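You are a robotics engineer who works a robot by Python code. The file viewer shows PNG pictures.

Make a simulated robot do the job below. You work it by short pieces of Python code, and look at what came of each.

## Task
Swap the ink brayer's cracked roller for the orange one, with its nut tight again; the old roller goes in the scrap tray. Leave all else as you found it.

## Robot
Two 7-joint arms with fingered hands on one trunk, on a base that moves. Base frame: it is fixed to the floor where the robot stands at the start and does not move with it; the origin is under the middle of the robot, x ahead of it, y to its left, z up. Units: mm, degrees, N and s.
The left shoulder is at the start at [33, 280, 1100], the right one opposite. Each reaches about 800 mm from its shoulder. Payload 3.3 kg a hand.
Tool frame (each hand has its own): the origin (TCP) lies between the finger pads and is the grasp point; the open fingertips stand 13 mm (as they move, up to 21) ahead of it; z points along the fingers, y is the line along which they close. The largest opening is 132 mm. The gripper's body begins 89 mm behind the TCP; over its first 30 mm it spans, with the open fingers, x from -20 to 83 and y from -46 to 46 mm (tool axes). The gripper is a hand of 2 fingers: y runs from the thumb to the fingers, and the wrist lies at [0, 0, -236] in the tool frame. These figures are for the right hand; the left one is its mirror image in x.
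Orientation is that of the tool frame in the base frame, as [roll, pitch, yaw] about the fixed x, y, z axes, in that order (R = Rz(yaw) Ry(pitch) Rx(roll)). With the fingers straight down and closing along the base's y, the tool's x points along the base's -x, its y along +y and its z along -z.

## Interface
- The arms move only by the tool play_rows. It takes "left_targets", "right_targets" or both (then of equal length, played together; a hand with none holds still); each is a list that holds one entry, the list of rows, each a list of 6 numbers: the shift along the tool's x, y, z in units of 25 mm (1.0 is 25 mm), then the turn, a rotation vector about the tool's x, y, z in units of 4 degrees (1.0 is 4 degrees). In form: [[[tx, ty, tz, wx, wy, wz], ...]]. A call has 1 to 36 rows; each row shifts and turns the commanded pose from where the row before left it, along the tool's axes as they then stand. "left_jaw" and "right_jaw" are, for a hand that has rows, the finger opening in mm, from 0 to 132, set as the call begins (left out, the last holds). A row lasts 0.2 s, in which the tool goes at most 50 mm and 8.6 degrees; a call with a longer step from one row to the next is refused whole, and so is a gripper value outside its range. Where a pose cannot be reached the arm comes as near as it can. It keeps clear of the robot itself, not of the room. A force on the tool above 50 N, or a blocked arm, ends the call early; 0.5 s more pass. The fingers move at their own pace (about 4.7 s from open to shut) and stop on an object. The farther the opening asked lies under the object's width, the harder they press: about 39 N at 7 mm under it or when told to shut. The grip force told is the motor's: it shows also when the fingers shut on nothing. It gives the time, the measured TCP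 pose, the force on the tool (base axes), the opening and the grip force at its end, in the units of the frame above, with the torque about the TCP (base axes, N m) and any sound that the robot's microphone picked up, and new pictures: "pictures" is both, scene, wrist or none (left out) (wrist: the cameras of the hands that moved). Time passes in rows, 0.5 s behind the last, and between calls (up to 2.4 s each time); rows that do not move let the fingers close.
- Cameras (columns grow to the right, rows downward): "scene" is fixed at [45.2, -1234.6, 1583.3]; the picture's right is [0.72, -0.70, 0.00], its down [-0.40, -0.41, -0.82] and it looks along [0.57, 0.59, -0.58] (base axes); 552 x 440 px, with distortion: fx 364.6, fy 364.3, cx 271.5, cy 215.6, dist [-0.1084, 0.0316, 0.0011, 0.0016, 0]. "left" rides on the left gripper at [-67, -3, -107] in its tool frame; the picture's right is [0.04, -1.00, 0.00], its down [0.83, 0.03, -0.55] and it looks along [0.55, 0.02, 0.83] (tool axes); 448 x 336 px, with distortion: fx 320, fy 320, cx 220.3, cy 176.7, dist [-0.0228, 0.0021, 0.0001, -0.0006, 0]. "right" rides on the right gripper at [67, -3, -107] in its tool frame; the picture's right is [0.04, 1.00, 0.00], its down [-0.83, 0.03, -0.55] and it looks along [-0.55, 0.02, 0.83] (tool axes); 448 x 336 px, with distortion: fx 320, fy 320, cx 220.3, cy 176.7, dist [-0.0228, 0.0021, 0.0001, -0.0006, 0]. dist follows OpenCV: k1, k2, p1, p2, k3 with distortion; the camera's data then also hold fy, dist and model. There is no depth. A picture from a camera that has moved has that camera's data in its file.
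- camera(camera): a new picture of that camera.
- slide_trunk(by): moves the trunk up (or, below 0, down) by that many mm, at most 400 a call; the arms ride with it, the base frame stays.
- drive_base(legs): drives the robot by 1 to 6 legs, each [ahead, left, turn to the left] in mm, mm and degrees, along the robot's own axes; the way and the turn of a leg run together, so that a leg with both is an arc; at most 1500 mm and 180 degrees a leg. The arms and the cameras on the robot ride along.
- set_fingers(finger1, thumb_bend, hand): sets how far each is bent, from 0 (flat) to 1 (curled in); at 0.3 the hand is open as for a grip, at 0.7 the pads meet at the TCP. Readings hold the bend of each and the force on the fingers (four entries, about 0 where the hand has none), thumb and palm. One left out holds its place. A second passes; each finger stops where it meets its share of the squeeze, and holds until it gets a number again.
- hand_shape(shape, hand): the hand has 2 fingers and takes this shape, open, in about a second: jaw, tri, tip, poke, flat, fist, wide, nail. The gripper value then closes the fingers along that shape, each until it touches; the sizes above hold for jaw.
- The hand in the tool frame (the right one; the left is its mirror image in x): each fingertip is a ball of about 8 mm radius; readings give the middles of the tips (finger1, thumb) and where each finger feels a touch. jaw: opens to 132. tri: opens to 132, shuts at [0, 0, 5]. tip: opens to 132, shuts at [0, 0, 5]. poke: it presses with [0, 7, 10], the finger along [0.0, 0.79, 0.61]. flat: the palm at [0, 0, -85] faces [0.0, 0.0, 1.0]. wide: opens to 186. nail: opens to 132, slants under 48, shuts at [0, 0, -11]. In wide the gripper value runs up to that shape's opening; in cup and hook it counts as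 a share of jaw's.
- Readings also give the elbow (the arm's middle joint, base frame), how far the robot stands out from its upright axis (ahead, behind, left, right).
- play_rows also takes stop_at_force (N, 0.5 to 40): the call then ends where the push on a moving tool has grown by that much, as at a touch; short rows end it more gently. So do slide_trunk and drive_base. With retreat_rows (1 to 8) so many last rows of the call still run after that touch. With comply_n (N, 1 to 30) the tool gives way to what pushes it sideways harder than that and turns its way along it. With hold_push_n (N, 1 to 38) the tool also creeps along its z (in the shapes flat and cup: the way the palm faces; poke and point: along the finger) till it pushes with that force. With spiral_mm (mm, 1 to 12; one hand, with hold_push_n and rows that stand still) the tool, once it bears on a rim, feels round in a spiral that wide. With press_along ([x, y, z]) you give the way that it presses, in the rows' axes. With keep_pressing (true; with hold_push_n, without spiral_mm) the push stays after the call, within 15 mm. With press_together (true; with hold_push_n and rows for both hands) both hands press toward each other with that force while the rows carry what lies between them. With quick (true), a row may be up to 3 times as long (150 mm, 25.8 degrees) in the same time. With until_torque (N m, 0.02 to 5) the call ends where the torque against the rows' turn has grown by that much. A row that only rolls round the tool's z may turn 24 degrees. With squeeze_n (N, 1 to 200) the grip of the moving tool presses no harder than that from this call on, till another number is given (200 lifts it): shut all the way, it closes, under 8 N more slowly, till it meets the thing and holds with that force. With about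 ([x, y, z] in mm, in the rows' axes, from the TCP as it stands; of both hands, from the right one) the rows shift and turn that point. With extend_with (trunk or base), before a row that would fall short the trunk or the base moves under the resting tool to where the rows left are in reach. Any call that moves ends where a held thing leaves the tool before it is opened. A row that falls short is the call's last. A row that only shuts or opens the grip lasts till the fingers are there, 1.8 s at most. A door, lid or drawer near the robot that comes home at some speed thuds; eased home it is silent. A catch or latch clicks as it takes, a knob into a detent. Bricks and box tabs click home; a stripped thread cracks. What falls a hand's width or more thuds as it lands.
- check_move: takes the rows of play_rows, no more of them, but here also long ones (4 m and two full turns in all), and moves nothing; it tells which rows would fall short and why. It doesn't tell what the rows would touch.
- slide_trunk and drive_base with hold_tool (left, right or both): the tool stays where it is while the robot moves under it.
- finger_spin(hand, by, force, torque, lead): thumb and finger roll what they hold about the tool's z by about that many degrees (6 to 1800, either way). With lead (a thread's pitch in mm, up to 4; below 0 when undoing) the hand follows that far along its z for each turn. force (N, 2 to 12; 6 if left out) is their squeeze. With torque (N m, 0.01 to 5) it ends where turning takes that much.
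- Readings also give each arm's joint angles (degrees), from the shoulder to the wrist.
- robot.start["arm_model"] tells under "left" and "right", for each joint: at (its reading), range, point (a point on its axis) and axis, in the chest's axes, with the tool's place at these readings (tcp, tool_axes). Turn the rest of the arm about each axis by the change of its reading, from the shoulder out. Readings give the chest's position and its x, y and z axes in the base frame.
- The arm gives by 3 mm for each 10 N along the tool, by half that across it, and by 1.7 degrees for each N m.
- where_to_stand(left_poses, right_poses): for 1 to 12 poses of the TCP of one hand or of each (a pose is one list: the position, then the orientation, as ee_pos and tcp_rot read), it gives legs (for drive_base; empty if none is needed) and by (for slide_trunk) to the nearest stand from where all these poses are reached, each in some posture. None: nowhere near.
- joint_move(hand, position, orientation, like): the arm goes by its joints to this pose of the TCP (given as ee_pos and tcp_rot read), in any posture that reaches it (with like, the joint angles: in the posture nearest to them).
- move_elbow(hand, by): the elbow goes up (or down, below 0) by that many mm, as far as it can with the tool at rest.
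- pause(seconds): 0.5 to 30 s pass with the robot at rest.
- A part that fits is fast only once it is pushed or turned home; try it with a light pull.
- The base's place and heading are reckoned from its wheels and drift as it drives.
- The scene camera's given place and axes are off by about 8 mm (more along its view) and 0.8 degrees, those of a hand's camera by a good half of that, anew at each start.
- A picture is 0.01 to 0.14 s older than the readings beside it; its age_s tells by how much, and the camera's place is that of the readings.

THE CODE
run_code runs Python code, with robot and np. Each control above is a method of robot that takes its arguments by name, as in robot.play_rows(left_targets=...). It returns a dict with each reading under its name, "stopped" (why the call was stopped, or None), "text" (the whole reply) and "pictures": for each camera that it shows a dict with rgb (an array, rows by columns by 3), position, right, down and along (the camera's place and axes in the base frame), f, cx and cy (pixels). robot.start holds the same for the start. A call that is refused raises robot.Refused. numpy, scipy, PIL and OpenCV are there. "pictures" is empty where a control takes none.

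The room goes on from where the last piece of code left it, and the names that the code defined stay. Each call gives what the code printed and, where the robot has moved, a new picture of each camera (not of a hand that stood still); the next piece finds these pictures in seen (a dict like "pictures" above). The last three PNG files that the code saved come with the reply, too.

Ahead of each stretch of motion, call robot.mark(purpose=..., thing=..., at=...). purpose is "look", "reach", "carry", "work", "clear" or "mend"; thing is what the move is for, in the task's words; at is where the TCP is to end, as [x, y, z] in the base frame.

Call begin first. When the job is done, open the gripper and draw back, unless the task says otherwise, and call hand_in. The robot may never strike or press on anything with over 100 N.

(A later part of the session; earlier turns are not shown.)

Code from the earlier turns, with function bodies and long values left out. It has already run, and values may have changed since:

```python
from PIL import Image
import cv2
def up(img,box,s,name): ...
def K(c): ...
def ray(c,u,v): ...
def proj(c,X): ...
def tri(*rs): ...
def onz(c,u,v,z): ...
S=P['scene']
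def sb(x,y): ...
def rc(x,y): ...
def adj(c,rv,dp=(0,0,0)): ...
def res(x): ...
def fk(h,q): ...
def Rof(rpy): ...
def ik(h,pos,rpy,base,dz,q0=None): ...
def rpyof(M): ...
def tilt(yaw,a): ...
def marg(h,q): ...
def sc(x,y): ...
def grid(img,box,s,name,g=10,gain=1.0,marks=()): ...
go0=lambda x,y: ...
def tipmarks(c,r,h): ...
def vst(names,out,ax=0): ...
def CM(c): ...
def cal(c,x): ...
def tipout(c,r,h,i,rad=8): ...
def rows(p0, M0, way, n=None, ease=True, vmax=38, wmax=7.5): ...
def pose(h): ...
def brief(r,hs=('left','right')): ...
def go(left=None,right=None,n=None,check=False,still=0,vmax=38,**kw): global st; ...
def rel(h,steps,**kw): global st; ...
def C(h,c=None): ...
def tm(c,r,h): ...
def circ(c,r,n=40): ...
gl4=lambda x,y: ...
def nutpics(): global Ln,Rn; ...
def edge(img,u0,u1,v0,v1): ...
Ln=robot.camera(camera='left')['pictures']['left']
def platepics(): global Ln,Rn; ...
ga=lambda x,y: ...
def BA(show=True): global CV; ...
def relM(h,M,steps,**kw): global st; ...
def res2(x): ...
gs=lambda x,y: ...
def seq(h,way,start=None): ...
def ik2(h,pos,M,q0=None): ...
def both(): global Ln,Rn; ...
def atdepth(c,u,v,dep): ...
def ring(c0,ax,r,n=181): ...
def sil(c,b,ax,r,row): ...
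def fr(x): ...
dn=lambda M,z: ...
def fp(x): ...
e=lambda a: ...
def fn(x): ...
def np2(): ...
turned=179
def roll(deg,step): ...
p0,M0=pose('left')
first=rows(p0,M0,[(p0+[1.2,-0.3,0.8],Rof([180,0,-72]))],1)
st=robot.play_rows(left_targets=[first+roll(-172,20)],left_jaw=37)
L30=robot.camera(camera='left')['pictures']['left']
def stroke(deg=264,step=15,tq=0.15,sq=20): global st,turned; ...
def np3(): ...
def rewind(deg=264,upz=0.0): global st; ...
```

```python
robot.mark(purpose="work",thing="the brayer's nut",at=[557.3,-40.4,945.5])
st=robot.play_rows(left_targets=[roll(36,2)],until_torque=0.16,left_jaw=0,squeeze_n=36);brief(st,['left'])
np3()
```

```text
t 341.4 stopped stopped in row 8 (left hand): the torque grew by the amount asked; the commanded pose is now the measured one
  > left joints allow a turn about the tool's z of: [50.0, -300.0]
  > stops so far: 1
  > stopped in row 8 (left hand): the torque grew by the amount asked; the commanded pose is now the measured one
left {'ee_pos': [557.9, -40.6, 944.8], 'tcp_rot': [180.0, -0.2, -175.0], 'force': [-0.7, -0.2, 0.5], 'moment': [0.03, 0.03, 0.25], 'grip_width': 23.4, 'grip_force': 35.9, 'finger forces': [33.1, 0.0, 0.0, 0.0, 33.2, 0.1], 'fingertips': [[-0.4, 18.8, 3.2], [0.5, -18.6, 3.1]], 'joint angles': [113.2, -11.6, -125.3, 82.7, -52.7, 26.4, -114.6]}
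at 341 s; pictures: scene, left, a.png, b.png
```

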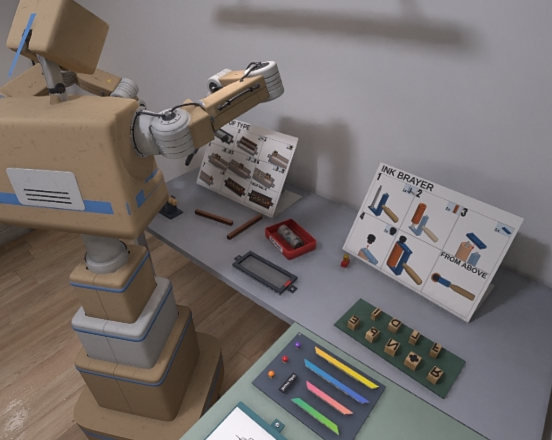

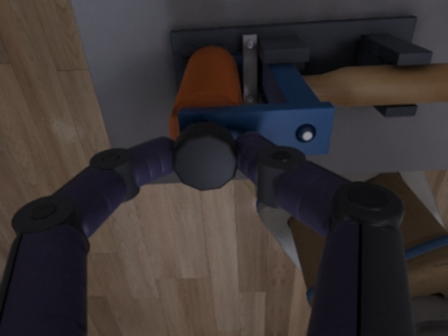

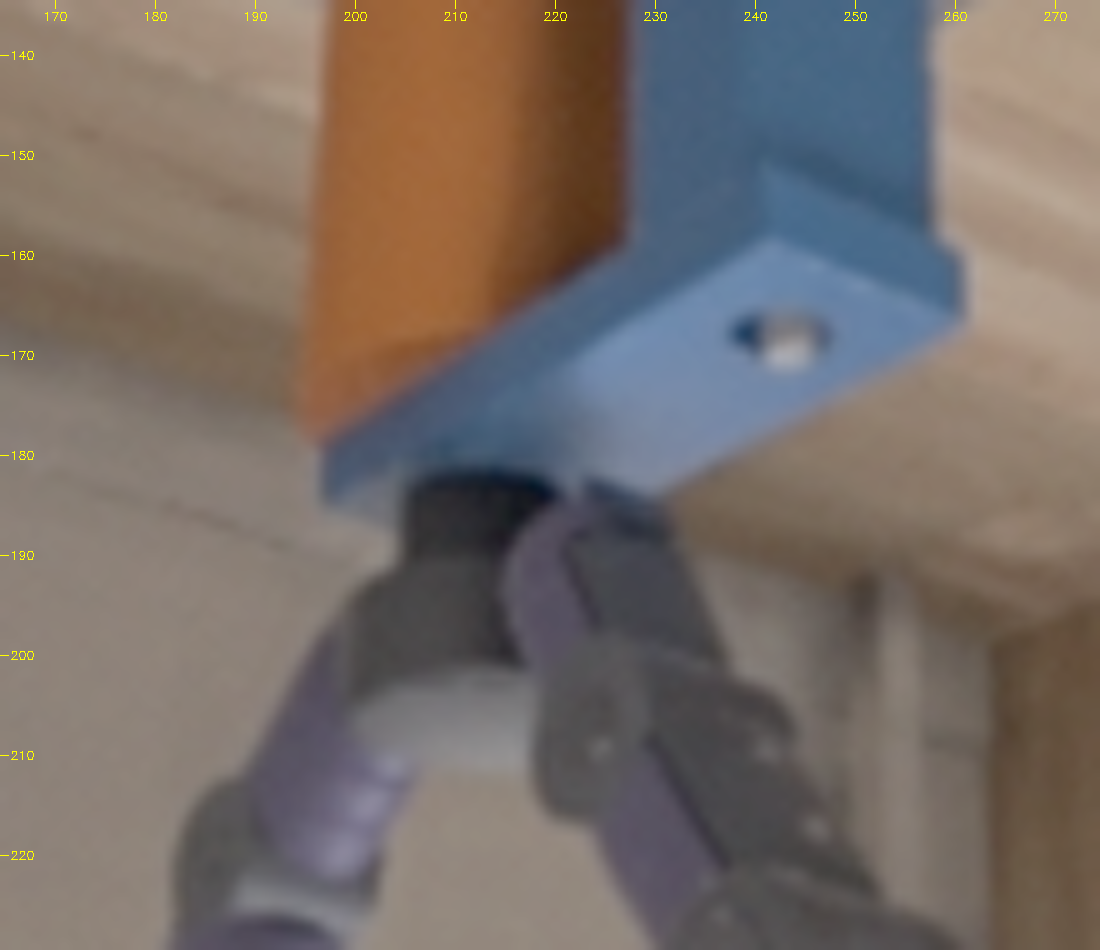

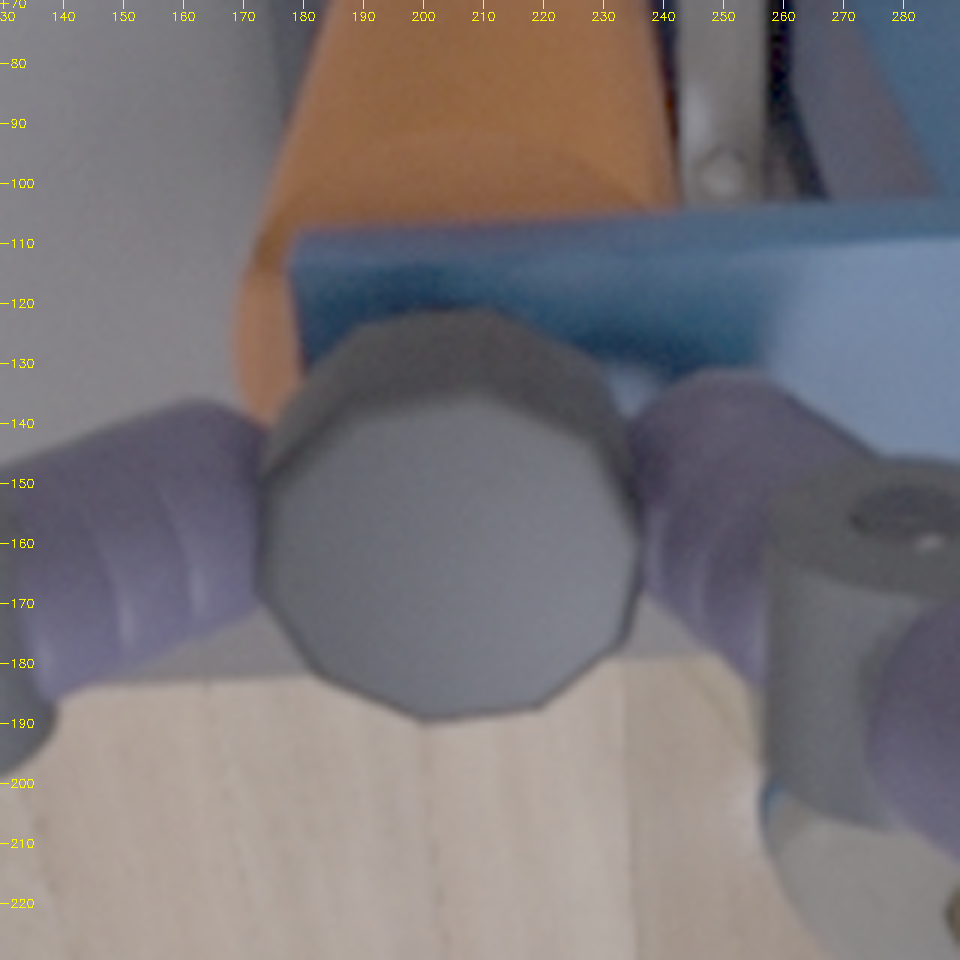

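```python
p0,M0=pose('left')
w=[(p0+[0,0,40],M0),([505,45,1050],M0)];a=[[0.]*6]*3+rows(p0,M0,w,7)
t=robot.check_move(left_targets=[a])['text'];print(t)
if 'fall short' not in t:
    robot.mark(purpose="clear",thing="the brayer's nut",at=[505,45,1050])
    st=robot.play_rows(left_targets=[a],left_jaw=70);brief(st)
both();S_=robot.camera(camera='scene')['pictures']['scene']
Image.fromarray(cv2.resize(np.ascontiguousarray(np.clip(255*(Rn['rgb'][0:235,160:370]/255.)**(1/1.5),0,255).astype(np.uint8)[::-1,::-1]),None,fx=4.5,fy=4.5,interpolation=cv2.INTER_CUBIC)).save('a.png')
grid(S['rgb'],(130,100,380,310),3,'b1.png',g=50);grid(S_['rgb'],(130,100,380,310),3,'b2.png',g=50);vst(['b1.png','b2.png'],'b.png',1)
```

```text
every row is in reach
left fingertips at the last pose, as now bent (base frame): [[505.0, 65.0, 1047.0], [507.0, 28.0, 1047.0]]
t 344.8 stopped None
  > left joints allow a turn about the tool's z of: [60.0, -300.0]
  > stops so far: 1
left {'ee_pos': [504.0, 45.7, 1049.1], 'tcp_rot': [179.9, -0.2, -175.6], 'force': [-0.6, -0.5, -0.1], 'moment': [-0.03, -0.03, -0.02], 'grip_width': 69.1, 'grip_force': 0.0, 'finger forces': [0.0, 0.0, 0.0, 0.0, 0.0, 0.0], 'fingertips': [[0.5, 43.1, 5.4], [0.2, -43.0, 3.6]], 'joint angles': [129.2, 7.5, -123.8, 97.6, -57.4, 34.0, -122.7]}
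right {'ee_pos': [672.8, -185.0, 1009.2], 'tcp_rot': [-179.8, 30.2, -49.9], 'force': [0.0, 0.2, 0.1], 'moment': [0.01, 0.0, 0.02], 'grip_width': 73.7, 'grip_force': 0.1, 'finger forces': [0.0, 0.0, 0.0, 0.0, 0.0, 0.0], 'fingertips': [[0.5, 44.3, 5.5], [0.5, -46.0, 4.5]], 'joint angles': [109.3, 40.9, -112.2, 104.8, -48.6, 24.7, -23.0]}
at 345 s; pictures: scene, left, a.png, b.png
```

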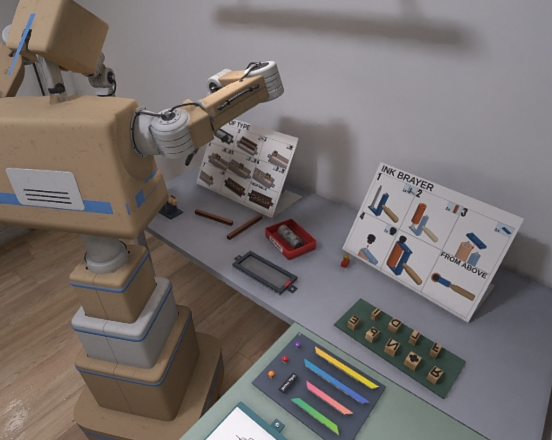

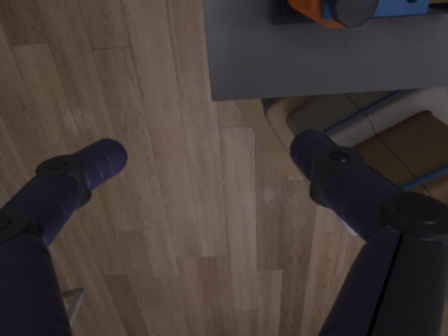

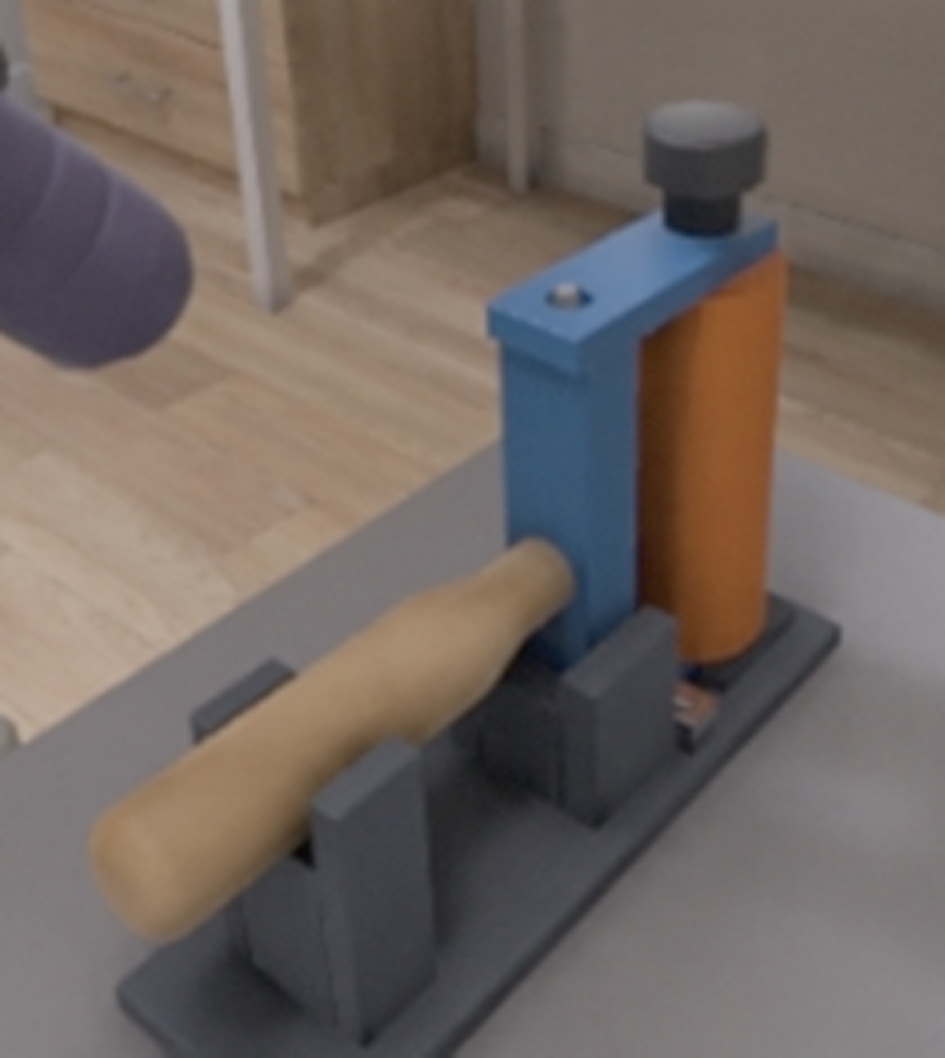

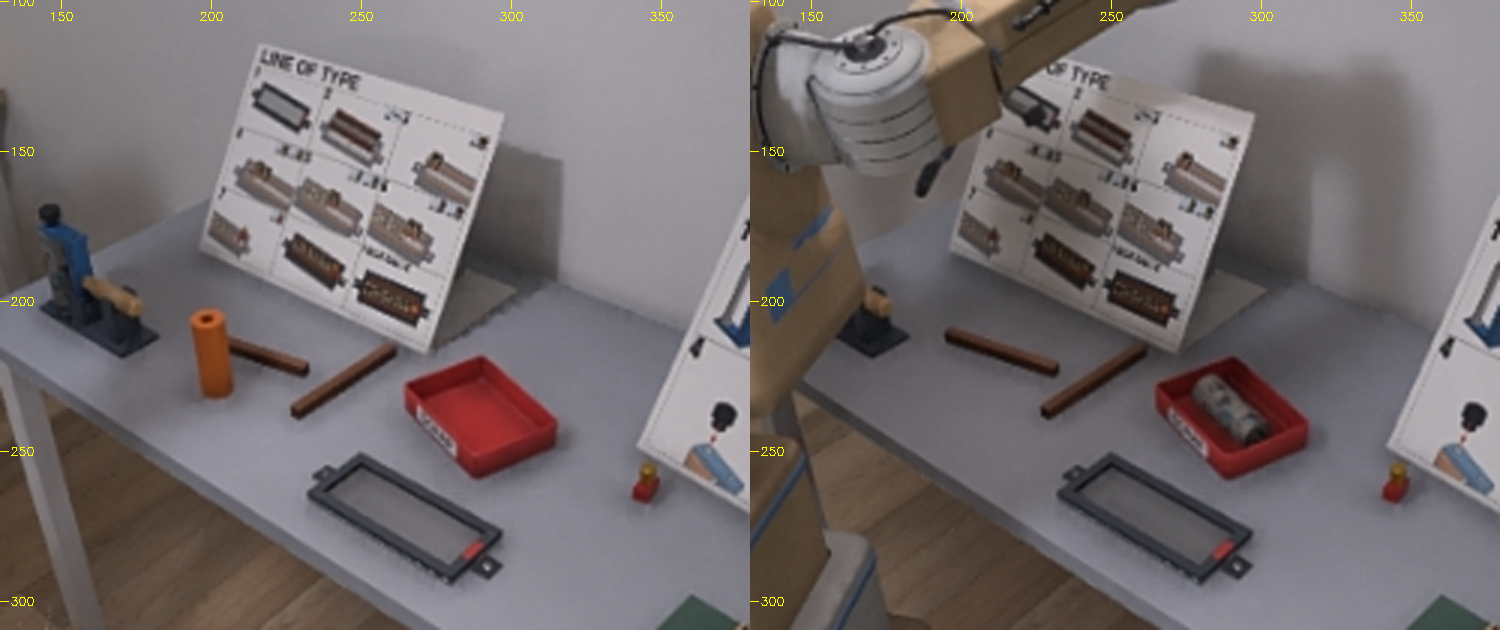

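Request:
hand_in()

```text
Handed in.
```

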